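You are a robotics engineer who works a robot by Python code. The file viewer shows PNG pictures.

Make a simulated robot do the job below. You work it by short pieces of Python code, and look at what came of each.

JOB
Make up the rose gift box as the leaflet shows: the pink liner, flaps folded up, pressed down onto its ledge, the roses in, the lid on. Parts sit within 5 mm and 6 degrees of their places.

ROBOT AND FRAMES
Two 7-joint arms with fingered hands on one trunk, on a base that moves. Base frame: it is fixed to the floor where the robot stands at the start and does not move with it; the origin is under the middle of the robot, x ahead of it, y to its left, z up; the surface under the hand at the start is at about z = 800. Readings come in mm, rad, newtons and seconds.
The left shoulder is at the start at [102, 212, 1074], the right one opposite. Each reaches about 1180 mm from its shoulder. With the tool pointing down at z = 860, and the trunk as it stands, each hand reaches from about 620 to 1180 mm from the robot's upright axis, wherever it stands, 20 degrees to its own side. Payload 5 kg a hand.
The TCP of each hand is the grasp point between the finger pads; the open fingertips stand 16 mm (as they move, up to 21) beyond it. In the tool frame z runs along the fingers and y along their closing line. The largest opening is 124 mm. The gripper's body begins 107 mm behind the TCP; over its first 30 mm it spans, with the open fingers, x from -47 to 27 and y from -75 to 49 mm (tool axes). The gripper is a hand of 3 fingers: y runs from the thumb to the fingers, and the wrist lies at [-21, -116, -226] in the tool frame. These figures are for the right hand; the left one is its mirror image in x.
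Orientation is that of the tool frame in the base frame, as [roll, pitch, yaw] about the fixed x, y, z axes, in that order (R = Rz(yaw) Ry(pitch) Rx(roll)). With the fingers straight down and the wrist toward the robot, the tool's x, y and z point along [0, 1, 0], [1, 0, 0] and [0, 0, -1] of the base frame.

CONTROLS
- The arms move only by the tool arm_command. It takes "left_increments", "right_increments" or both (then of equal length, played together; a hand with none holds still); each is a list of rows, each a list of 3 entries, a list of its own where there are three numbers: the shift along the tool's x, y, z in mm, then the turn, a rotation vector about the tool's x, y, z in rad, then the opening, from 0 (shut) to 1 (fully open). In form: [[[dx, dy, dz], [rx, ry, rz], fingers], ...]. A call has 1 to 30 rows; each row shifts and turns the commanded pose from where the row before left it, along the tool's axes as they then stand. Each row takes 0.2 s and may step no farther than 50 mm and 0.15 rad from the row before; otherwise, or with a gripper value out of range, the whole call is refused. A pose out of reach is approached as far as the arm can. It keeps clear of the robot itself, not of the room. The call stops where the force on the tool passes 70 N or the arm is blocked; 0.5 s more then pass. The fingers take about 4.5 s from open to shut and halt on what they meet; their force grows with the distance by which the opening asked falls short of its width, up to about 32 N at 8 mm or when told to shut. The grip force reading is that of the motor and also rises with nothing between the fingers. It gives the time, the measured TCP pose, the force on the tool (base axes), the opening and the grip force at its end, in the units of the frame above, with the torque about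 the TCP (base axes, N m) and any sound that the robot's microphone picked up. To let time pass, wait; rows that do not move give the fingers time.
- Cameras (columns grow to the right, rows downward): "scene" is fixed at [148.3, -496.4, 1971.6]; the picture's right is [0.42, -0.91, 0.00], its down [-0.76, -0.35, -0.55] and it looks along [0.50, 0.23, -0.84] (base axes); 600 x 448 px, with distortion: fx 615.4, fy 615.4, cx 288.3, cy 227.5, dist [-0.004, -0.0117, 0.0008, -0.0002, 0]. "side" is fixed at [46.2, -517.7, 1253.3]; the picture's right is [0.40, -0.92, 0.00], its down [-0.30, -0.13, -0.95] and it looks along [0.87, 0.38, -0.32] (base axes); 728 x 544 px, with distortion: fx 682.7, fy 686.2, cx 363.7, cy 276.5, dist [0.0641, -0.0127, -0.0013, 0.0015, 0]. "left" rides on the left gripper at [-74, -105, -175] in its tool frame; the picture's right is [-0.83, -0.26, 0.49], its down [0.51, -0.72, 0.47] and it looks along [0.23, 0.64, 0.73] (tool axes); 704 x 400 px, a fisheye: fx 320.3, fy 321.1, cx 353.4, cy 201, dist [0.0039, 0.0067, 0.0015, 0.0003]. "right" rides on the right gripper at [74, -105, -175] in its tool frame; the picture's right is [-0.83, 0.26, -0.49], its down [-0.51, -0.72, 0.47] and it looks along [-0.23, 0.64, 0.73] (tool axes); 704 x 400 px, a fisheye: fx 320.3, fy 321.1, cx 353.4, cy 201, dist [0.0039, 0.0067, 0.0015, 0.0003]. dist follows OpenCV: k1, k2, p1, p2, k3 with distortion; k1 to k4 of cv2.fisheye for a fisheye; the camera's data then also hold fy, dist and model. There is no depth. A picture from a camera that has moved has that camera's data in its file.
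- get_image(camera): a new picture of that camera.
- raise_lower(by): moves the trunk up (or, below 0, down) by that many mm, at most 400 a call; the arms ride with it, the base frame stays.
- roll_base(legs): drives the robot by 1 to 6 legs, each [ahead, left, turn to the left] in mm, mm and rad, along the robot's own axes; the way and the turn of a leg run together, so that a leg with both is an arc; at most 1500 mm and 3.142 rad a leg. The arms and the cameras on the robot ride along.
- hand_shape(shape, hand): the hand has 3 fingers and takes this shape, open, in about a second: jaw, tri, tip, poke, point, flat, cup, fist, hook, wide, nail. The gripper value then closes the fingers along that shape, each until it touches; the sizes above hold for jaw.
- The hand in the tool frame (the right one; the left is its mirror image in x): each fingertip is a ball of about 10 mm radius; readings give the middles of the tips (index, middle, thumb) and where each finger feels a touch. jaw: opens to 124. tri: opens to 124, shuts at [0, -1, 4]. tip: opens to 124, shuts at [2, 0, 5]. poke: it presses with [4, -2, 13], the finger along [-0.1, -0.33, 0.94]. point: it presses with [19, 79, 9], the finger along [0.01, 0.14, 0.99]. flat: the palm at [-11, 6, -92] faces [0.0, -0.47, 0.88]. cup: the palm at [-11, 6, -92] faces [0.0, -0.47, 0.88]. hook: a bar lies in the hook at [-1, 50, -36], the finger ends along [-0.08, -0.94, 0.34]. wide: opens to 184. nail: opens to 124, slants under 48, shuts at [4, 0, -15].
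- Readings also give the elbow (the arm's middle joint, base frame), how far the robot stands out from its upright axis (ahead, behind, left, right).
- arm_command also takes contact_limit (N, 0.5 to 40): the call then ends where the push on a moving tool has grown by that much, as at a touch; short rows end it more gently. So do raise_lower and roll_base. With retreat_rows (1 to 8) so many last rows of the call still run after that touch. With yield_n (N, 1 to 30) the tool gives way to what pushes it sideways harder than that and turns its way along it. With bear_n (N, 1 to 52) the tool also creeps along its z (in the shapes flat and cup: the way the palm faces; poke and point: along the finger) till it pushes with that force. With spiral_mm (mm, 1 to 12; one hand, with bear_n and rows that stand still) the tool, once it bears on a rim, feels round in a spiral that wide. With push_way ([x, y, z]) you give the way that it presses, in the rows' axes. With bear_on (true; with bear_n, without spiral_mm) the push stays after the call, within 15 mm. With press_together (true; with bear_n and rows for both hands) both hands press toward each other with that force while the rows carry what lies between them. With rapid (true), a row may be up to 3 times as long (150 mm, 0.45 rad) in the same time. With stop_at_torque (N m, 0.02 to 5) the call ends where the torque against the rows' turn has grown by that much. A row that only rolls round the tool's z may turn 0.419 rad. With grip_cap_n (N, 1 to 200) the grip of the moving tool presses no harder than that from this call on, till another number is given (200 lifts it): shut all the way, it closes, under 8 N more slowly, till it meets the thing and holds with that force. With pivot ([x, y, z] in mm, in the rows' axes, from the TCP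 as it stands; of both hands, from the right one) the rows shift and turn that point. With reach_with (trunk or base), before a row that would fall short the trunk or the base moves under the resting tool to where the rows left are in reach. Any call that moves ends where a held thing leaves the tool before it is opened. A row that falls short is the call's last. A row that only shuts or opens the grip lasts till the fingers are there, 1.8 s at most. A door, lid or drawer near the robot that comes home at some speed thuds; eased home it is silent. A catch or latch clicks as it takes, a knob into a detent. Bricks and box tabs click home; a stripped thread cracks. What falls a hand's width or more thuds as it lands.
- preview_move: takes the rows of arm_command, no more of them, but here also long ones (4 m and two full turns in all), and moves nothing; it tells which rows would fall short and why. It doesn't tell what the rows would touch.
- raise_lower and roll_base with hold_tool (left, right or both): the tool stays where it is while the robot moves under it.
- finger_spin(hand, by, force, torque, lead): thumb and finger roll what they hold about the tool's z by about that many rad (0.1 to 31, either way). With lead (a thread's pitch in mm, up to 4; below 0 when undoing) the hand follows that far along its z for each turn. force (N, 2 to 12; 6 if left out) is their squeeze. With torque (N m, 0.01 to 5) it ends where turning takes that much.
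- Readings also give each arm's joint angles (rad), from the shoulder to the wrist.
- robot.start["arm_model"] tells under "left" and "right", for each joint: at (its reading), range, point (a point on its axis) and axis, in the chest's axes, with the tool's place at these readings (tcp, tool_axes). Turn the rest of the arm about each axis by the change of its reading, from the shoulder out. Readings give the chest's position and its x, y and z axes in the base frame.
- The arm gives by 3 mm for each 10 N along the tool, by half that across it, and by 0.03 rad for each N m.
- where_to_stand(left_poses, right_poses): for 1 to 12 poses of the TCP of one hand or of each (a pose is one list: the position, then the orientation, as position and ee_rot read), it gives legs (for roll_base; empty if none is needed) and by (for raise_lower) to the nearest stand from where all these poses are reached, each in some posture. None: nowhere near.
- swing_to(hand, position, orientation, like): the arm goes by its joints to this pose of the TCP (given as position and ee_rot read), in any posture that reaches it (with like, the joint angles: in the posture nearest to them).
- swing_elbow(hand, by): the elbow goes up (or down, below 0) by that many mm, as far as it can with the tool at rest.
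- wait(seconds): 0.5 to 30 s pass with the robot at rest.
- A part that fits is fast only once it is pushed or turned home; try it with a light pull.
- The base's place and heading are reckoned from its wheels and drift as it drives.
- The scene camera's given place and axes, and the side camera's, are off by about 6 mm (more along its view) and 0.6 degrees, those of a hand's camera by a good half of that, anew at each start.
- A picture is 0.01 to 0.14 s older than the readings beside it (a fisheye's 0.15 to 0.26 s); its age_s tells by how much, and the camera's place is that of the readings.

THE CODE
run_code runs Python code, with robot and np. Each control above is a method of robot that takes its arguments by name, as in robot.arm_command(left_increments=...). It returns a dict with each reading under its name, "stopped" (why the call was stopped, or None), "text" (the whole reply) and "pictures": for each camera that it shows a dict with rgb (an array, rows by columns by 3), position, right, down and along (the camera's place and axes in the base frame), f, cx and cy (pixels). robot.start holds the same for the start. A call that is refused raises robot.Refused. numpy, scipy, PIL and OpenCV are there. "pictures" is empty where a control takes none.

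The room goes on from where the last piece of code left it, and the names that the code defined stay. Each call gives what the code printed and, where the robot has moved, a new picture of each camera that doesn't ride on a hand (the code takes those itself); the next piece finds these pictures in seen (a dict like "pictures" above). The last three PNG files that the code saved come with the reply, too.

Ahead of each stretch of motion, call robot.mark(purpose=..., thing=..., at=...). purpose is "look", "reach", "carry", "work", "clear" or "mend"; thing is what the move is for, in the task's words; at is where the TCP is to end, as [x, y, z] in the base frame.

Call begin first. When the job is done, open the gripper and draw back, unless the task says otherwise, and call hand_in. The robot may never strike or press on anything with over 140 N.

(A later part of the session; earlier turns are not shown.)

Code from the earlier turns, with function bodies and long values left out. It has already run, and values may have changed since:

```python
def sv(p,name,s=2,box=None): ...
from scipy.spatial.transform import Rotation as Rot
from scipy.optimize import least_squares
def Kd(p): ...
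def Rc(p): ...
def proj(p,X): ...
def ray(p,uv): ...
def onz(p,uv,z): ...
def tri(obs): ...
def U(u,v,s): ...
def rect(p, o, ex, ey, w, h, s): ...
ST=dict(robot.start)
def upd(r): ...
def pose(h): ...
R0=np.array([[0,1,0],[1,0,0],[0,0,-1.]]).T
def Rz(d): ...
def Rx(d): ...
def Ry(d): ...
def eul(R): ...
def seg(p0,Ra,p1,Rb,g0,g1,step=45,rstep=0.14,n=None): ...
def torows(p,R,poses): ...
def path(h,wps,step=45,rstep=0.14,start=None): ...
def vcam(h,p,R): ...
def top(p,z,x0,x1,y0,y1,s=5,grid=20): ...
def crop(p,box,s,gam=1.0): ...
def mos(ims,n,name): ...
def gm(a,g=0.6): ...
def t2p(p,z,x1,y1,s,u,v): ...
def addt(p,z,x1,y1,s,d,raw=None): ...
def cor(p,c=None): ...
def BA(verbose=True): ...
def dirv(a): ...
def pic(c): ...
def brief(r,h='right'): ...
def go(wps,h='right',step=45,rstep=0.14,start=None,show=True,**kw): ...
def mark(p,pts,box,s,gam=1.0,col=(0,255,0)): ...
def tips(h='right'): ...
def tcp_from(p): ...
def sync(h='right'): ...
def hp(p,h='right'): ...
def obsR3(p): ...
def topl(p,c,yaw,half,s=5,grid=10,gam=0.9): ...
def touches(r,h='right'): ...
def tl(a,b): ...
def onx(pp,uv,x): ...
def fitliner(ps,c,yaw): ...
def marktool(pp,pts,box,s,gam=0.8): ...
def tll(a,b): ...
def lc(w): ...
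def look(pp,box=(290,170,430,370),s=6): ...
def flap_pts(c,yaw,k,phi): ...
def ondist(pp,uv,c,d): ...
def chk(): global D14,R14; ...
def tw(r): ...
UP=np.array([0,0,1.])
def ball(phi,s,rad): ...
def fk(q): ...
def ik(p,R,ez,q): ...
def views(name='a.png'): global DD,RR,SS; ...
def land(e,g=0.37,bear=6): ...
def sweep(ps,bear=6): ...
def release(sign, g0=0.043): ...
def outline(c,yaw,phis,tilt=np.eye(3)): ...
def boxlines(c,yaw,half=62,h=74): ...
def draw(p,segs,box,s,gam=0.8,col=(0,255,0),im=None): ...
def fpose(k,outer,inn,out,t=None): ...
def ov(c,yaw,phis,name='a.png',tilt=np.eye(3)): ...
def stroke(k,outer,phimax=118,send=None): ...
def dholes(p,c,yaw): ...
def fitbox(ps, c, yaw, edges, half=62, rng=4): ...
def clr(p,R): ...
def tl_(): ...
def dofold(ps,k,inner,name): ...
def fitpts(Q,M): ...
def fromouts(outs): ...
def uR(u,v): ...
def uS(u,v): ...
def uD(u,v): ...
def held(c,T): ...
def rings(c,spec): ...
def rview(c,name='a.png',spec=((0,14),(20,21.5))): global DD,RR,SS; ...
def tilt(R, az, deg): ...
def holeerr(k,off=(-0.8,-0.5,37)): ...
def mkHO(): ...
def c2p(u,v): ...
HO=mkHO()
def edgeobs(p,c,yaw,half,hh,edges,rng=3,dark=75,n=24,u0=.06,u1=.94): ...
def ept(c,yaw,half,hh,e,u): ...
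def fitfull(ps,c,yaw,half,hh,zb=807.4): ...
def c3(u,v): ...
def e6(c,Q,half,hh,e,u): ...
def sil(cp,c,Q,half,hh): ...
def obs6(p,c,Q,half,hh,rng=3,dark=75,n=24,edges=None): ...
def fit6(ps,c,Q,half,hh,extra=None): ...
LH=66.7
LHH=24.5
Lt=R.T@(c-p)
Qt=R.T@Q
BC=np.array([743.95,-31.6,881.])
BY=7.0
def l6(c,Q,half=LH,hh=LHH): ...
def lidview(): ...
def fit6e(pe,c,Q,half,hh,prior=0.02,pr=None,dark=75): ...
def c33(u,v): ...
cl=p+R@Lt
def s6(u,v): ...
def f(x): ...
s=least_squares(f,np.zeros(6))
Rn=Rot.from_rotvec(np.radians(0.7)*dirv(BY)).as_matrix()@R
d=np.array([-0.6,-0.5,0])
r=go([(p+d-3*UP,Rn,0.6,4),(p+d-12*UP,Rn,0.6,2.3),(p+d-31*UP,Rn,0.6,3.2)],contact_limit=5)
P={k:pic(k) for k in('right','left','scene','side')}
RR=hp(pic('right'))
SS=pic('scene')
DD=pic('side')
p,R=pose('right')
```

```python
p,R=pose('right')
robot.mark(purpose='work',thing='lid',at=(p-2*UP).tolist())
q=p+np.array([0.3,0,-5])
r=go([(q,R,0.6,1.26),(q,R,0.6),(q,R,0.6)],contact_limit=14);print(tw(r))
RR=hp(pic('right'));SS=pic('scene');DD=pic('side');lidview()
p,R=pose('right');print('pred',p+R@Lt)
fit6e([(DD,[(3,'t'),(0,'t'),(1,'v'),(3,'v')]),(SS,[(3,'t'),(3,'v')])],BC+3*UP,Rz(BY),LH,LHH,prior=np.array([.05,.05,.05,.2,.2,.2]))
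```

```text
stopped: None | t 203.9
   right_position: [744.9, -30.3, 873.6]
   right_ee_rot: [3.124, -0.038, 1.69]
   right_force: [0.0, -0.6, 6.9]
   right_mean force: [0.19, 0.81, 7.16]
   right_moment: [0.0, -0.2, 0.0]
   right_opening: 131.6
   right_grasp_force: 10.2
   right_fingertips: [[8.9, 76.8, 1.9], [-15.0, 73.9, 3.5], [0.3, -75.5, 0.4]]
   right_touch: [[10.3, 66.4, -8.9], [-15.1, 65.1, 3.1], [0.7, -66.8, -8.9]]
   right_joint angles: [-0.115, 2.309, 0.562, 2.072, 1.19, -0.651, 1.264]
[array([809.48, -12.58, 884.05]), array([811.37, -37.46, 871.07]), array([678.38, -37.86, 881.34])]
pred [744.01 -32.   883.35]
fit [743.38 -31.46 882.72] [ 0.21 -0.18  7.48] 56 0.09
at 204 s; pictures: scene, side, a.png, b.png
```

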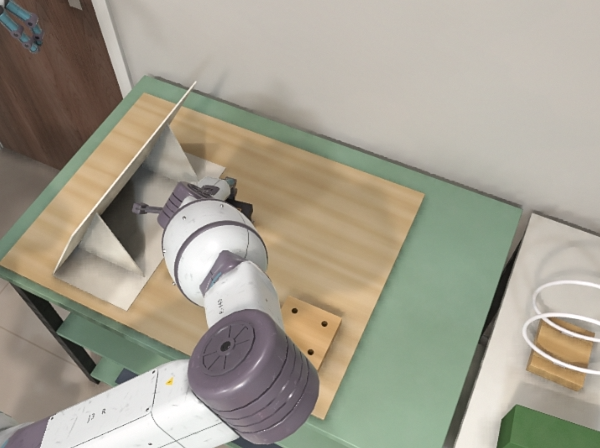

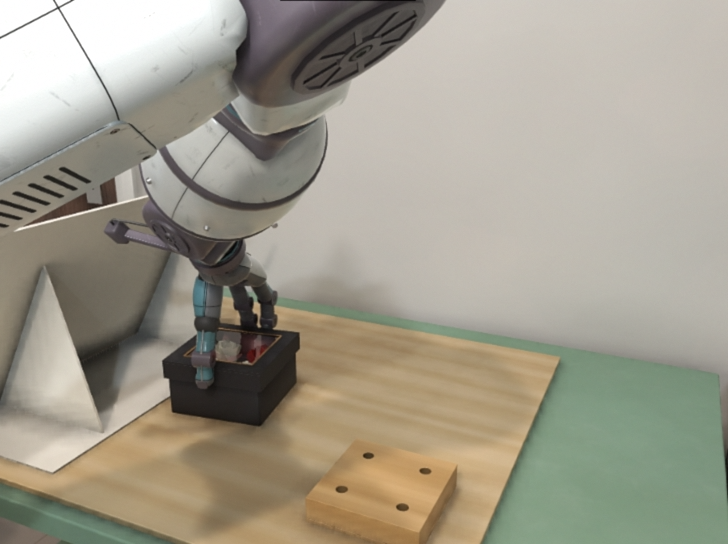

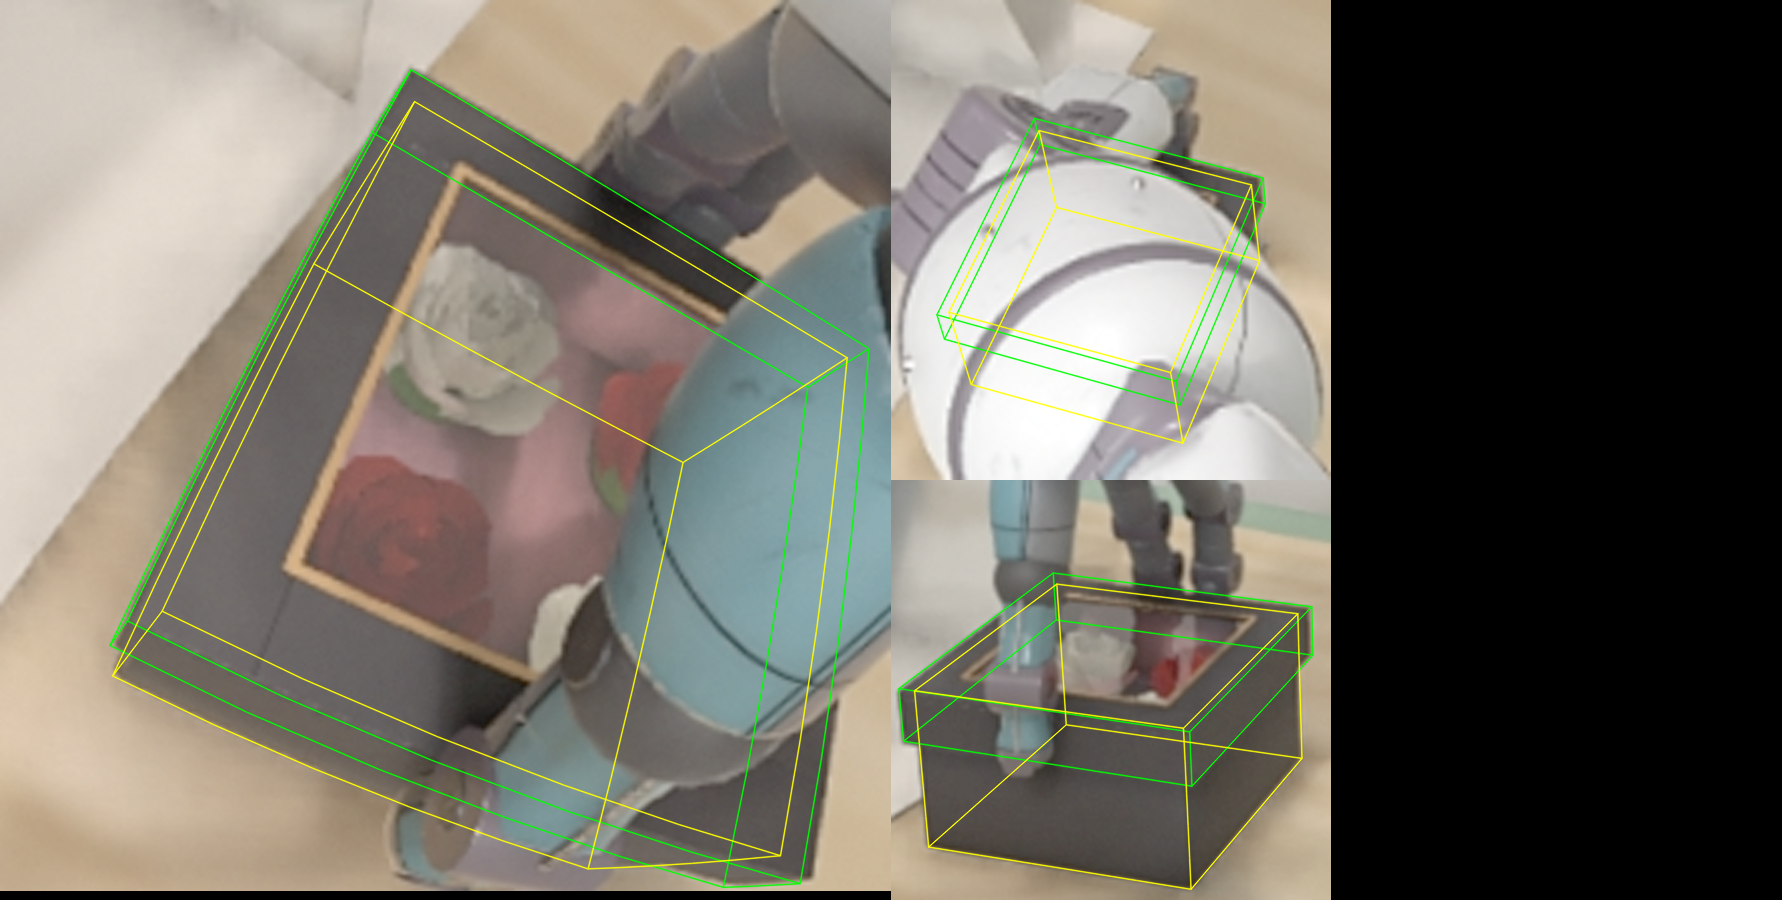

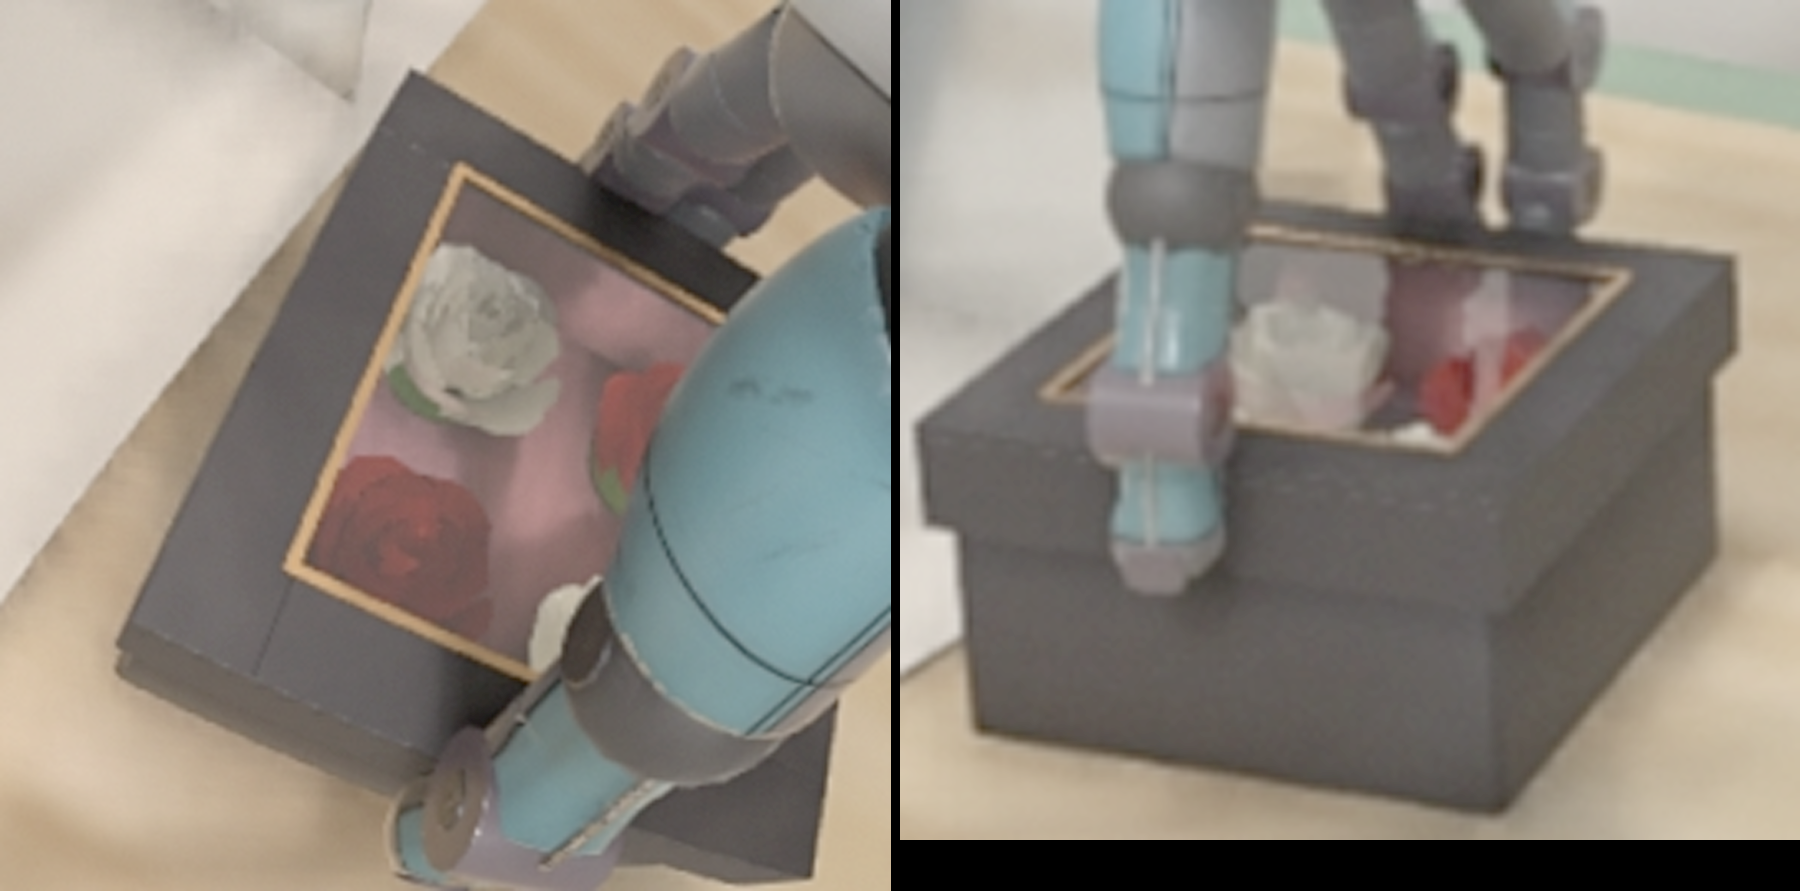

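```python
p,R=pose('right')
q=p+np.array([0,0,-4.5])
r=go([(q,R,0.6,1.6),(q,R,0.6),(q,R,0.6)],contact_limit=11);print(tw(r))
RR=hp(pic('right'));SS=pic('scene');DD=pic('side');lidview()
fit6e([(DD,[(3,'t'),(0,'t'),(1,'v'),(3,'v')]),(SS,[(3,'t'),(3,'v')])],BC+3*UP,Rz(BY),LH,LHH,prior=np.array([.05,.05,.05,.2,.2,.2]))
```

```text
stopped: None | t 205.0
   right_position: [743.2, -29.9, 871.1]
   right_ee_rot: [3.121, -0.039, 1.691]
   right_force: [-0.1, -1.5, 14.7]
   right_mean force: [0.35, -1.13, 14.16]
   right_moment: [-0.01, -0.15, -0.03]
   right_opening: 131.6
   right_grasp_force: 9.5
   right_fingertips: [[8.5, 76.5, 0.6], [-14.4, 74.3, 2.9], [0.3, -75.5, 0.4]]
   right_touch: [[8.9, 66.0, -8.5], [-15.0, 65.6, 3.3], [-0.6, -66.8, -10.0]]
   right_joint angles: [-0.119, 2.307, 0.562, 2.072, 1.182, -0.651, 1.271]
[array([807.52, -13.56, 881.3 ]), array([810.17, -36.83, 868.57]), array([676.8 , -38.86, 879.69])]
fit [742.88 -31.41 882.25] [ 0.15 -0.18  7.55] 57 0.08
at 205 s; pictures: scene, side, a.png, b.png
```

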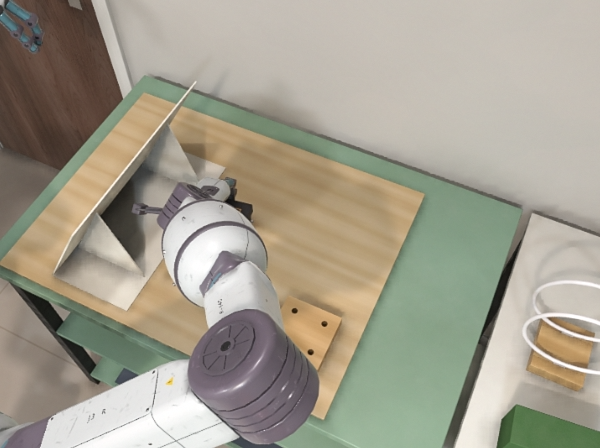

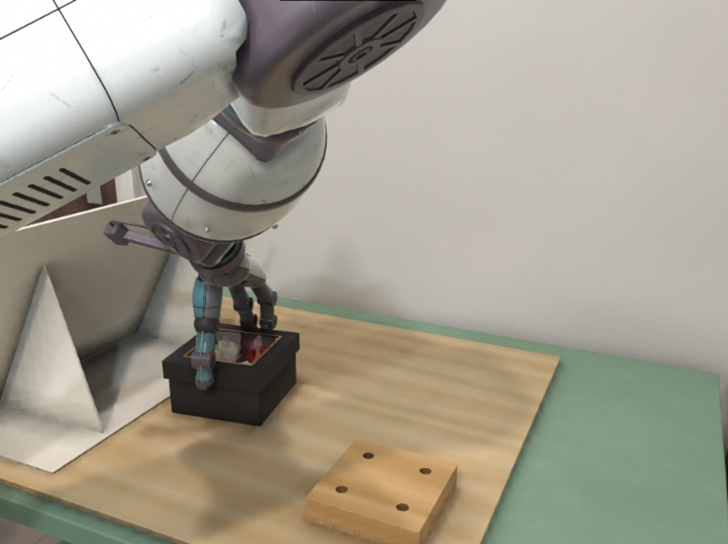

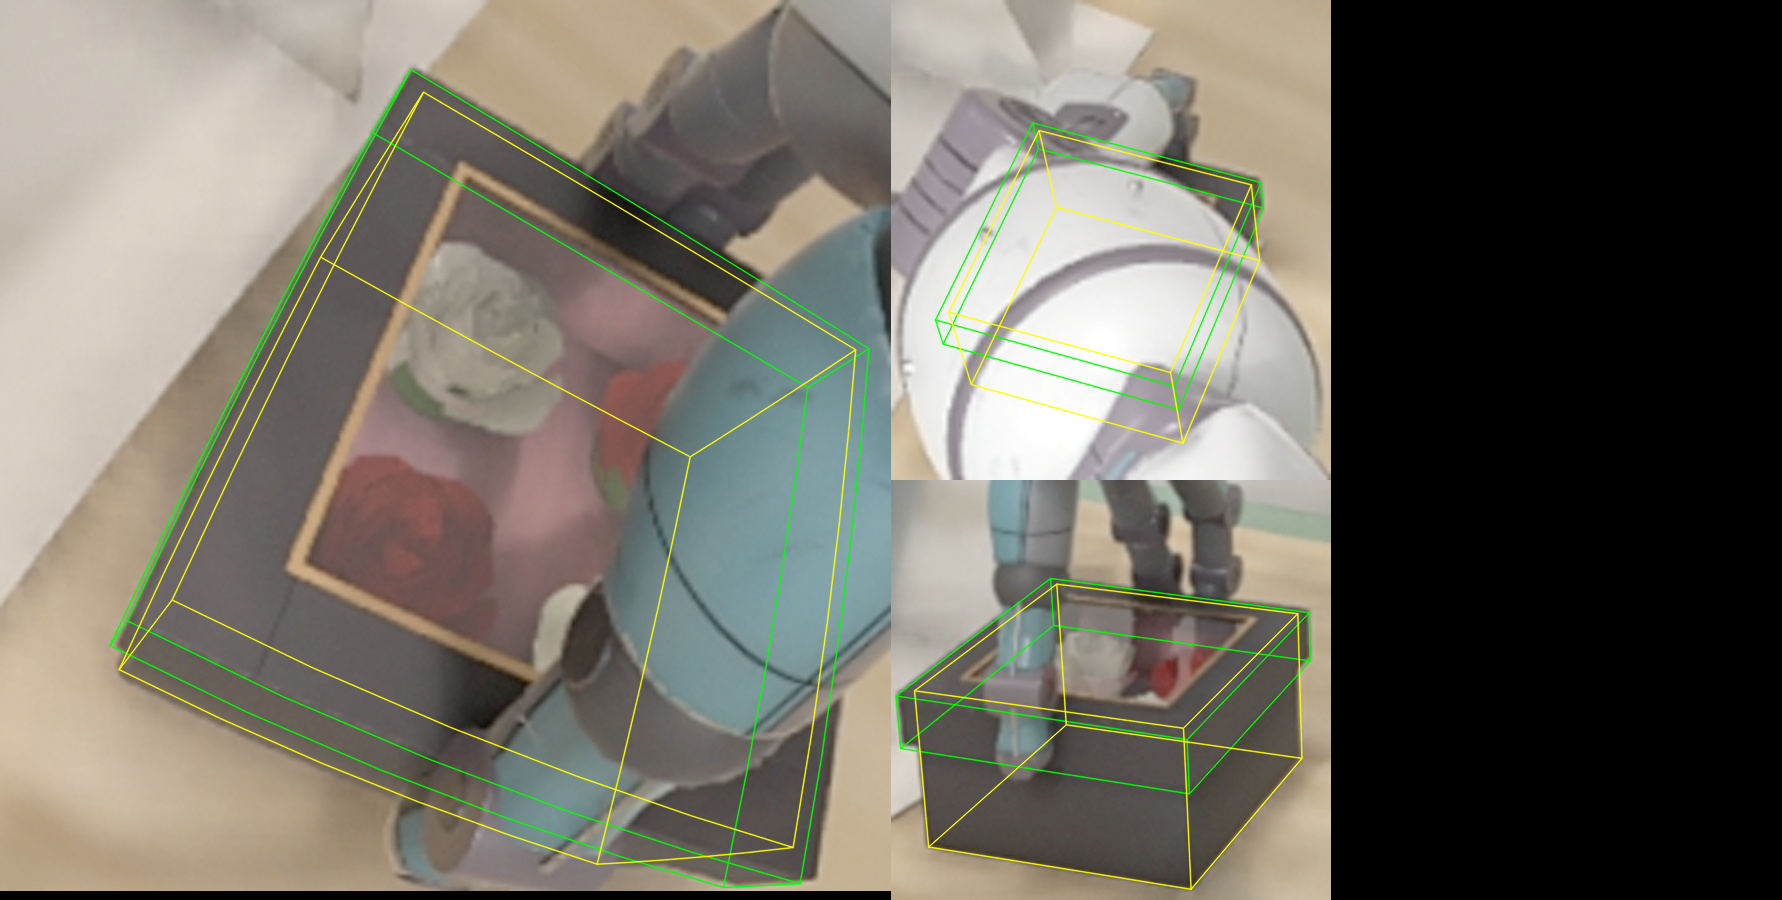

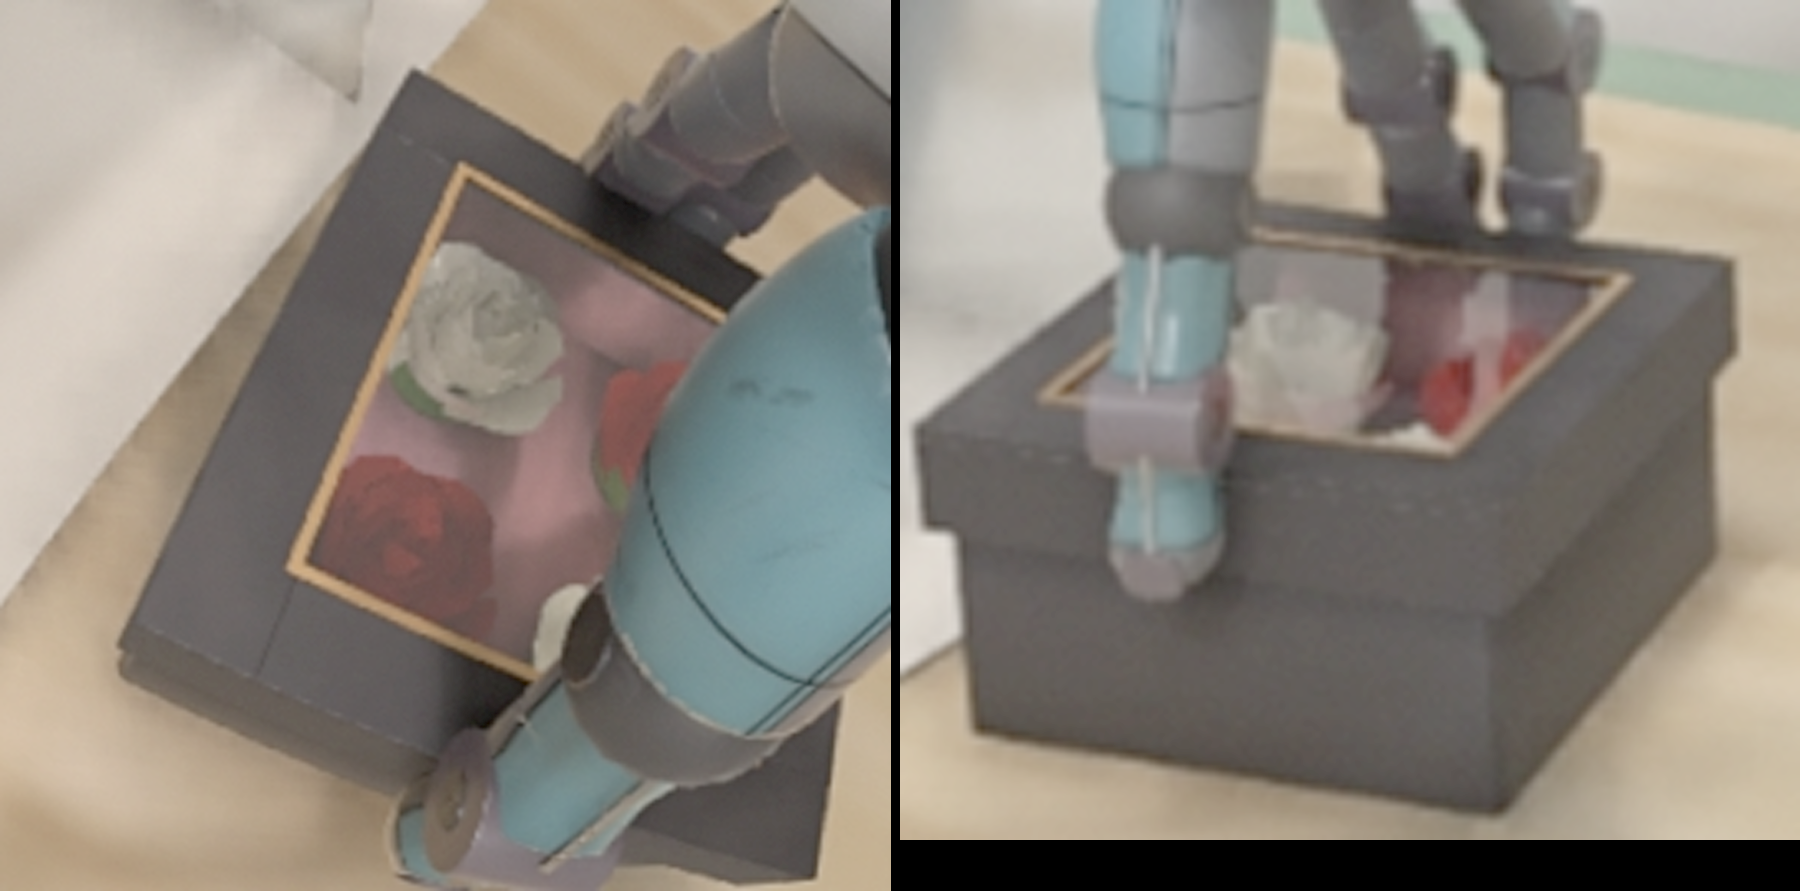

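```python
p,R=pose('right');end=np.array([720,-290,1010.])
wps=[(p+6*UP,R,1.0,6.5),(p+6*UP,R,1.0),(p+14*UP,R,1.0,8.5),(p+55*UP,R,1.0,21),(p+np.array([-4,-35,85]),R,1.0,30),(end,Rz(10)@R0,1.0,45)]
t=robot.preview_move(right_increments=path('right',wps))['text'];print(t,clr(p+60*UP,R))
assert t.startswith('every row')
robot.mark(purpose='clear',thing='lid',at=end.tolist())
r=upd(robot.arm_command(right_increments=[[(R.T@(5*UP)).tolist(),[0,0,0],0.86],[[0,0,0],[0,0,0],0.86]]));brief(r)
if r['right_opening']>145:
    p,R=pose('right')
    r=go([(p+10*UP,R,1.0,10.5),(p+50*UP,R,1.0,21),(p+np.array([-4,-35,82]),R,1.0,30),(end,Rz(10)@R0,1.0,45)])
RR=hp(pic('right'));SS=pic('scene');DD=pic('side')
print('lid');cl,Ql=fit6e([(DD,[(3,'t'),(0,'t'),(1,'v'),(3,'v')]),(SS,[(3,'t'),(0,'t'),(1,'v'),(3,'v')])],BC+2*UP,Rz(BY),LH,LHH,prior=np.array([.05,.05,.05,.2,.2,.2]))
print('box',fitbox([SS,DD],BC,BY,[(1,'b'),(2,'b')]))
sg=sum([rings(HO[k],[(861.5,21.5)]) for k in HO],[])
mos([draw(SS,sg,(165,180,265,280),8,0.6),crop(DD,(155,305,310,435),6,0.55)],2,'a.png')
```

```text
every row is in reach
right fingertips at the last pose, as now bent (base frame): [[796.0, -269.0, 1002.0], [797.0, -293.0, 1000.0], [647.0, -304.0, 1005.0]] 108.4
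stopped: None | t 205.9
   right_position: [743.6, -28.5, 870.7]
   right_ee_rot: [3.128, -0.039, 1.692]
   right_force: [0.2, -0.6, 0.1]
   right_moment: [0.02, -0.01, -0.02]
   right_opening: 137.4
   right_grasp_force: 0.1
   right_fingertips: [[8.7, 79.8, -0.2], [-15.1, 77.7, 2.2], [-0.1, -79.3, -1.9]]
   right_joint angles: [-0.119, 2.311, 0.562, 2.072, 1.19, -0.651, 1.265]
lid
fit [743.41 -30.95 883.37] [ 0.11 -0.28  7.26] 59 0.08
box (array([742.54, -31.76, 881.  ]), np.float64(7.374688433253234), 44, np.float64(0.07381315101439906))
at 206 s; pictures: scene, side, a.png
```

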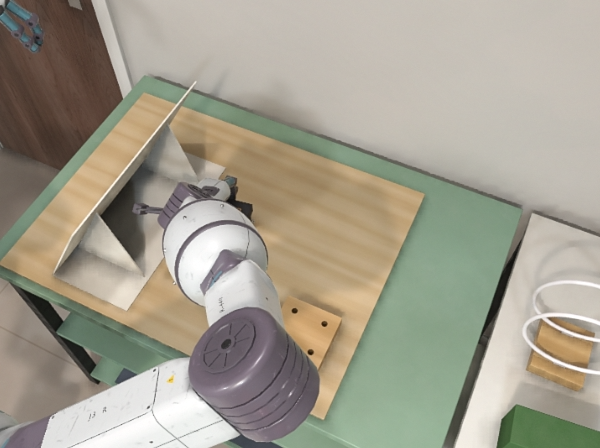

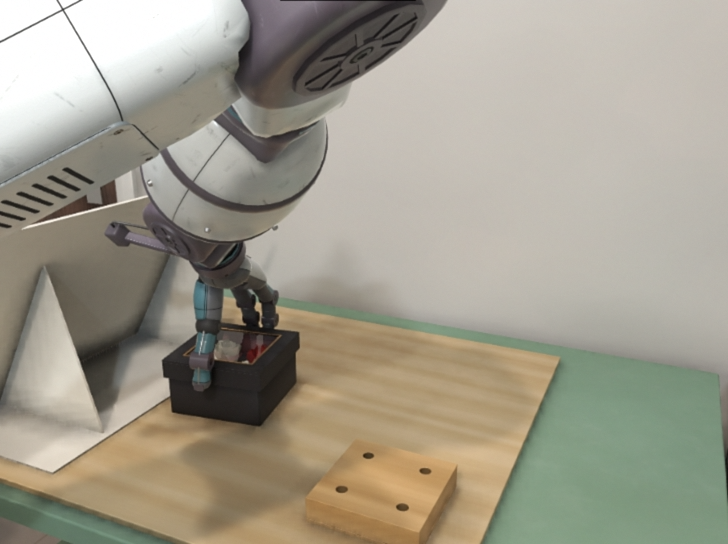

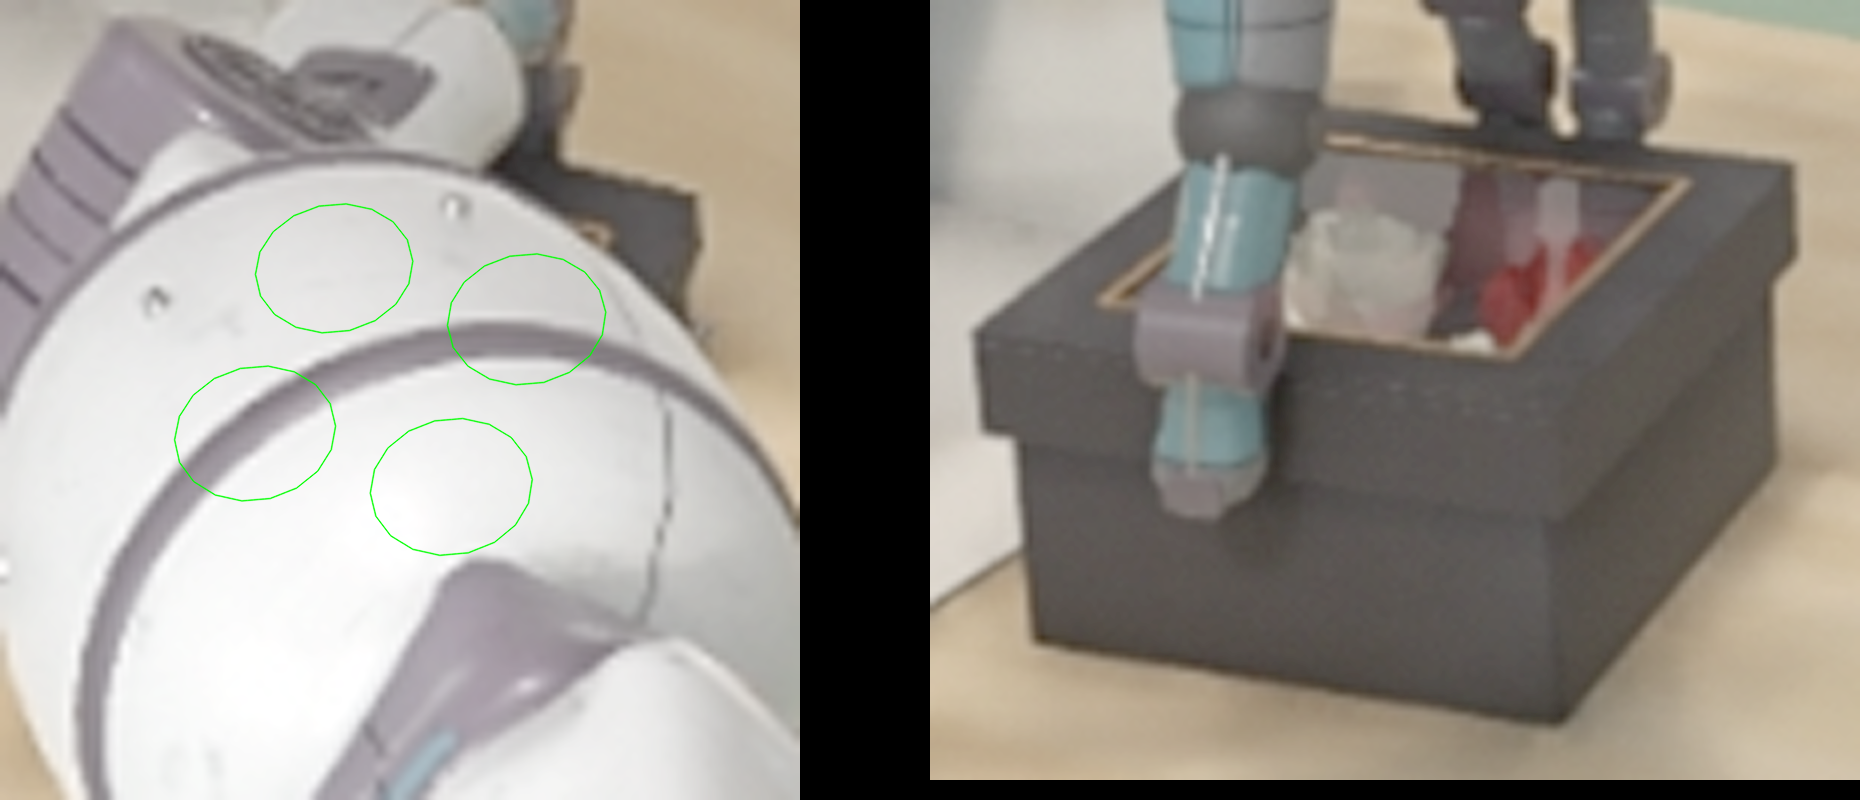

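```python
p,R=pose('right')
r=go([(p+4*UP,R,1.0,2.1),(p+14*UP,R,1.0,10.5),(p+54*UP,R,1.0,21),(p+np.array([-4,-35,85]),R,1.0,30),(end,Rz(10)@R0,1.0,45)])
RR=hp(pic('right'));SS=pic('scene');DD=pic('side')
print('lid');cl,Ql=fit6e([(DD,[(3,'t'),(0,'t'),(1,'v'),(3,'v')]),(SS,[(3,'t'),(0,'t'),(1,'v'),(3,'v')])],BC+2*UP,Rz(BY),LH,LHH,prior=np.array([.05,.05,.05,.2,.2,.2]))
print('box',fitbox([SS,DD],BC,BY,[(1,'b'),(2,'b')]))
mos([draw(SS,sg,(165,180,265,280),8,0.6),crop(DD,(155,305,310,435),6,0.55)],2,'a.png')
s0=robot.start['pictures']
mos([s0['scene']['rgb'],SS['rgb']],2,'b.png')
```

```text
stopped: None | t 209.2
   right_position: [717.7, -290.7, 1003.6]
   right_ee_rot: [3.141, -0.002, 1.744]
   right_force: [0.5, -0.4, -0.4]
   right_moment: [0.02, 0.0, 0.04]
   right_opening: 184.0
   right_grasp_force: 0.0
   right_fingertips: [[8.5, 100.6, -19.6], [-15.0, 100.7, -18.0], [-0.5, -103.3, -19.6]]
   right_joint angles: [0.305, 1.881, 0.433, 1.834, 1.723, -0.942, 0.258]
lid
fit [738.29 -35.88 892.79] [0.61 0.49 7.88] 69 0.11
box (array([743.06, -31.64, 881.  ]), np.float64(7.198509874931157), 48, np.float64(0.08782768351959067))
at 209 s; pictures: scene, side, a.png, b.png
```

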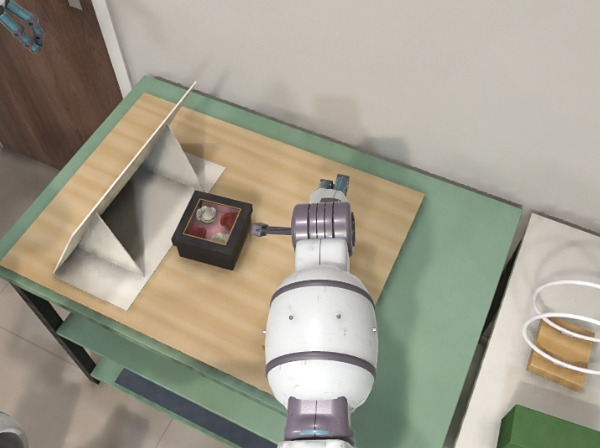

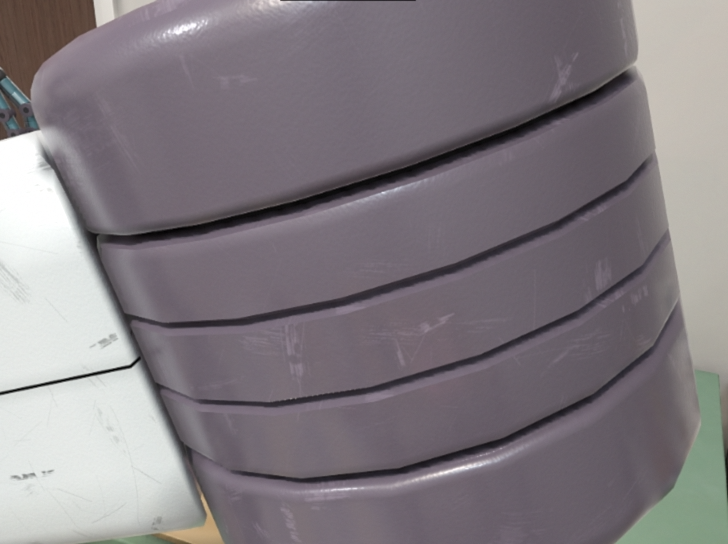

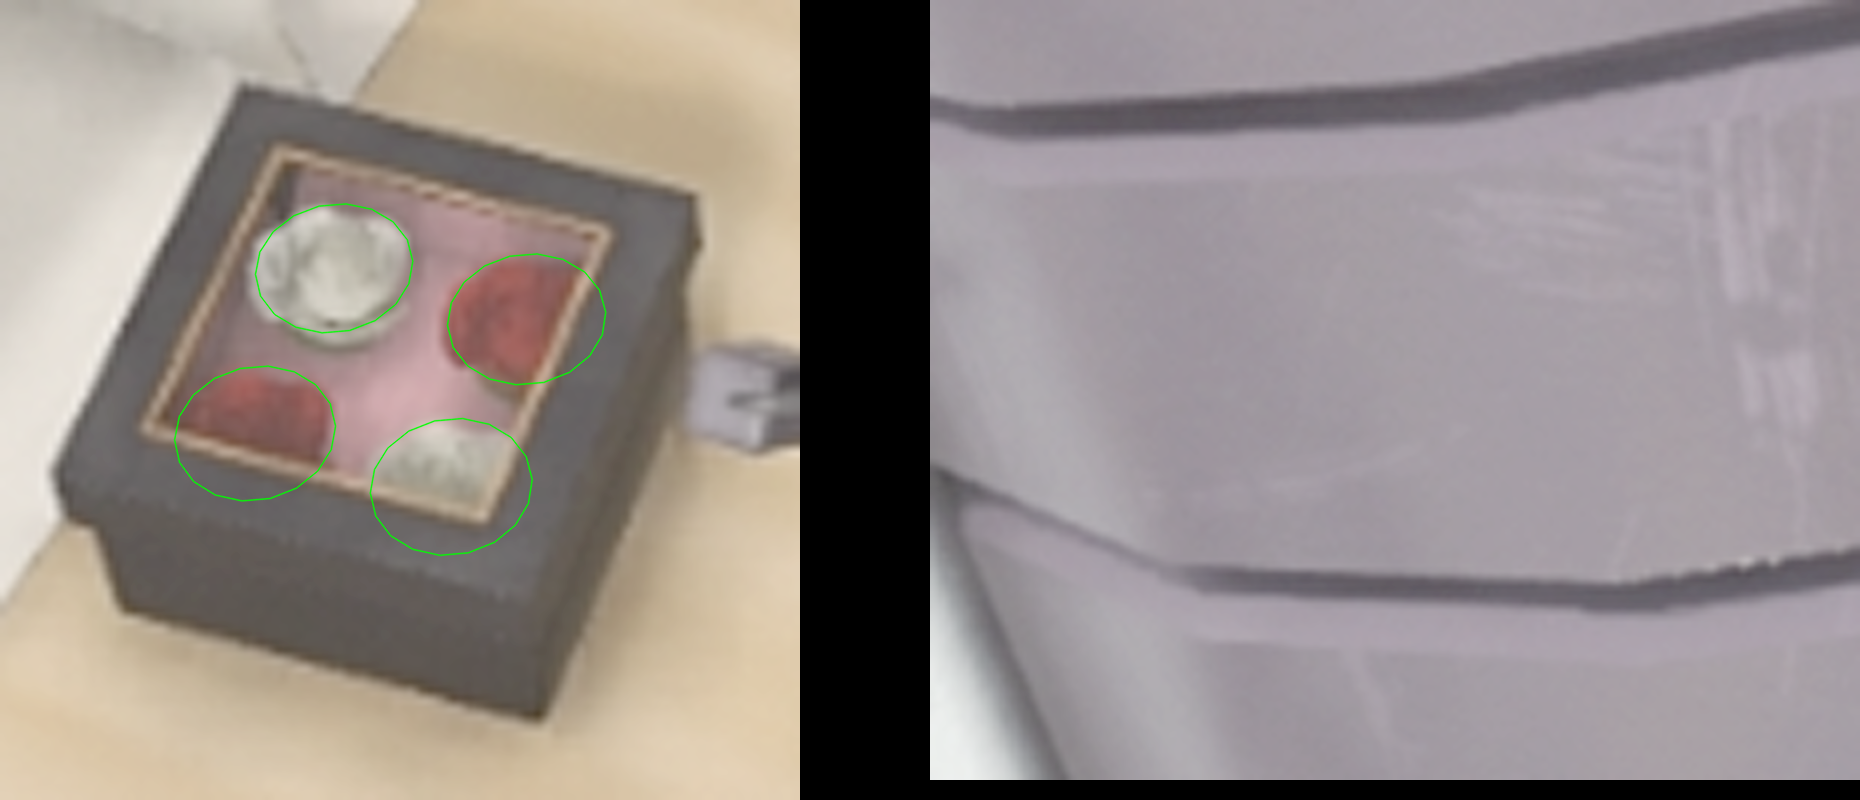

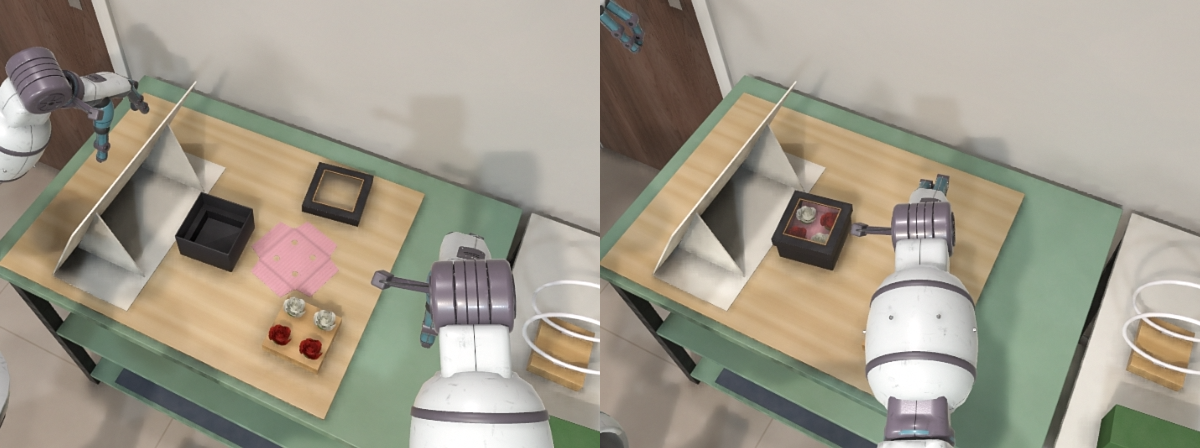

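```python
c0=np.array([743.4,-31.2,883.3]);Q0=Rz(7.3)
u=proj(cor(RR),c0)[0];print(u,sil(cor(RR),c0,Q0,LH,LHH))
eR=[e for e in sil(cor(RR),c0,Q0,LH,LHH) if e[1]!='b']
fit6e([(RR,eR),(SS,[(3,'t'),(0,'t'),(1,'v'),(3,'v')])],c0,Q0,LH,LHH,prior=np.array([.02,.02,.02,.2,.2,.2]))
x=int(np.clip(u[0]-90,0,704-200));y=int(np.clip(u[1]-90,0,400-190));bx=(x,y,x+200,y+190)
mos([crop(RR,bx,3,0.55),draw(RR,l6(c0,Q0),bx,3,0.55),draw(SS,l6(c0,Q0),(165,180,265,280),6,0.6)],3,'a.png')
```

```text
[128.92 133.31] [(0, 't'), (1, 'b'), (1, 'v'), (2, 'b'), (3, 't'), (3, 'v')]
fit [747.27 -27.71 876.24] [0.16 0.85 7.68] 88 0.16
at 209 s; pictures: a.png
```

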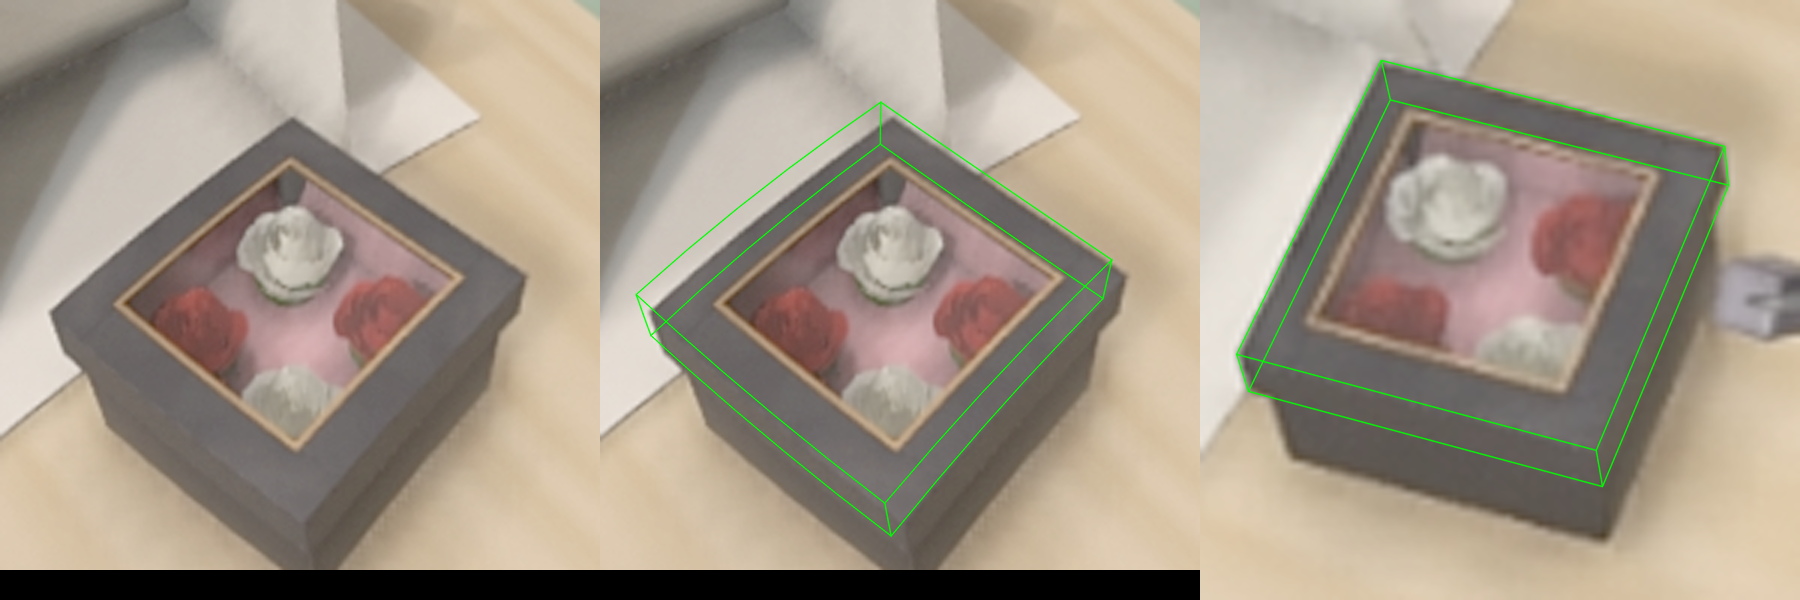

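```python
cp=cor(RR);f3=lambda u,v:np.array([bx[0]+(u+.5)/3-.5,bx[1]+(v+.5)/3-.5])
B0=np.array([743.1,-31.6,807.4])
for n,X,uv in [('lid NL',c0+Q0@[-LH,LH,0],(50,311)),('lid FL',c0+Q0@[LH,LH,0],(293,118)),('lid FR',c0+Q0@[LH,-LH,0],(527,277)),('box NL foot',B0+Q0@[-62,62,0],(107,425)),('box FR foot',B0+Q0@[62,-62,0],(490,389))]:
    print(n,f3(*uv)-proj(cp,X)[0])
print(ST['left_position'],ST['left_opening'],ST['right_position'],ST['right_opening'])
```

```text
lid NL [4.78 5.67]
lid FL [4.22 5.44]
lid FR [5.21 5.89]
box NL foot [4.53 5.62]
box FR foot [5.49 6.12]
[838.4, 494.3, 1105.8] 123.8 [717.7, -290.7, 1003.6] 184.0
at 209 s; pictures: none, as the robot has not moved
```

Request:
hand_in()

```text
Handed in.
```

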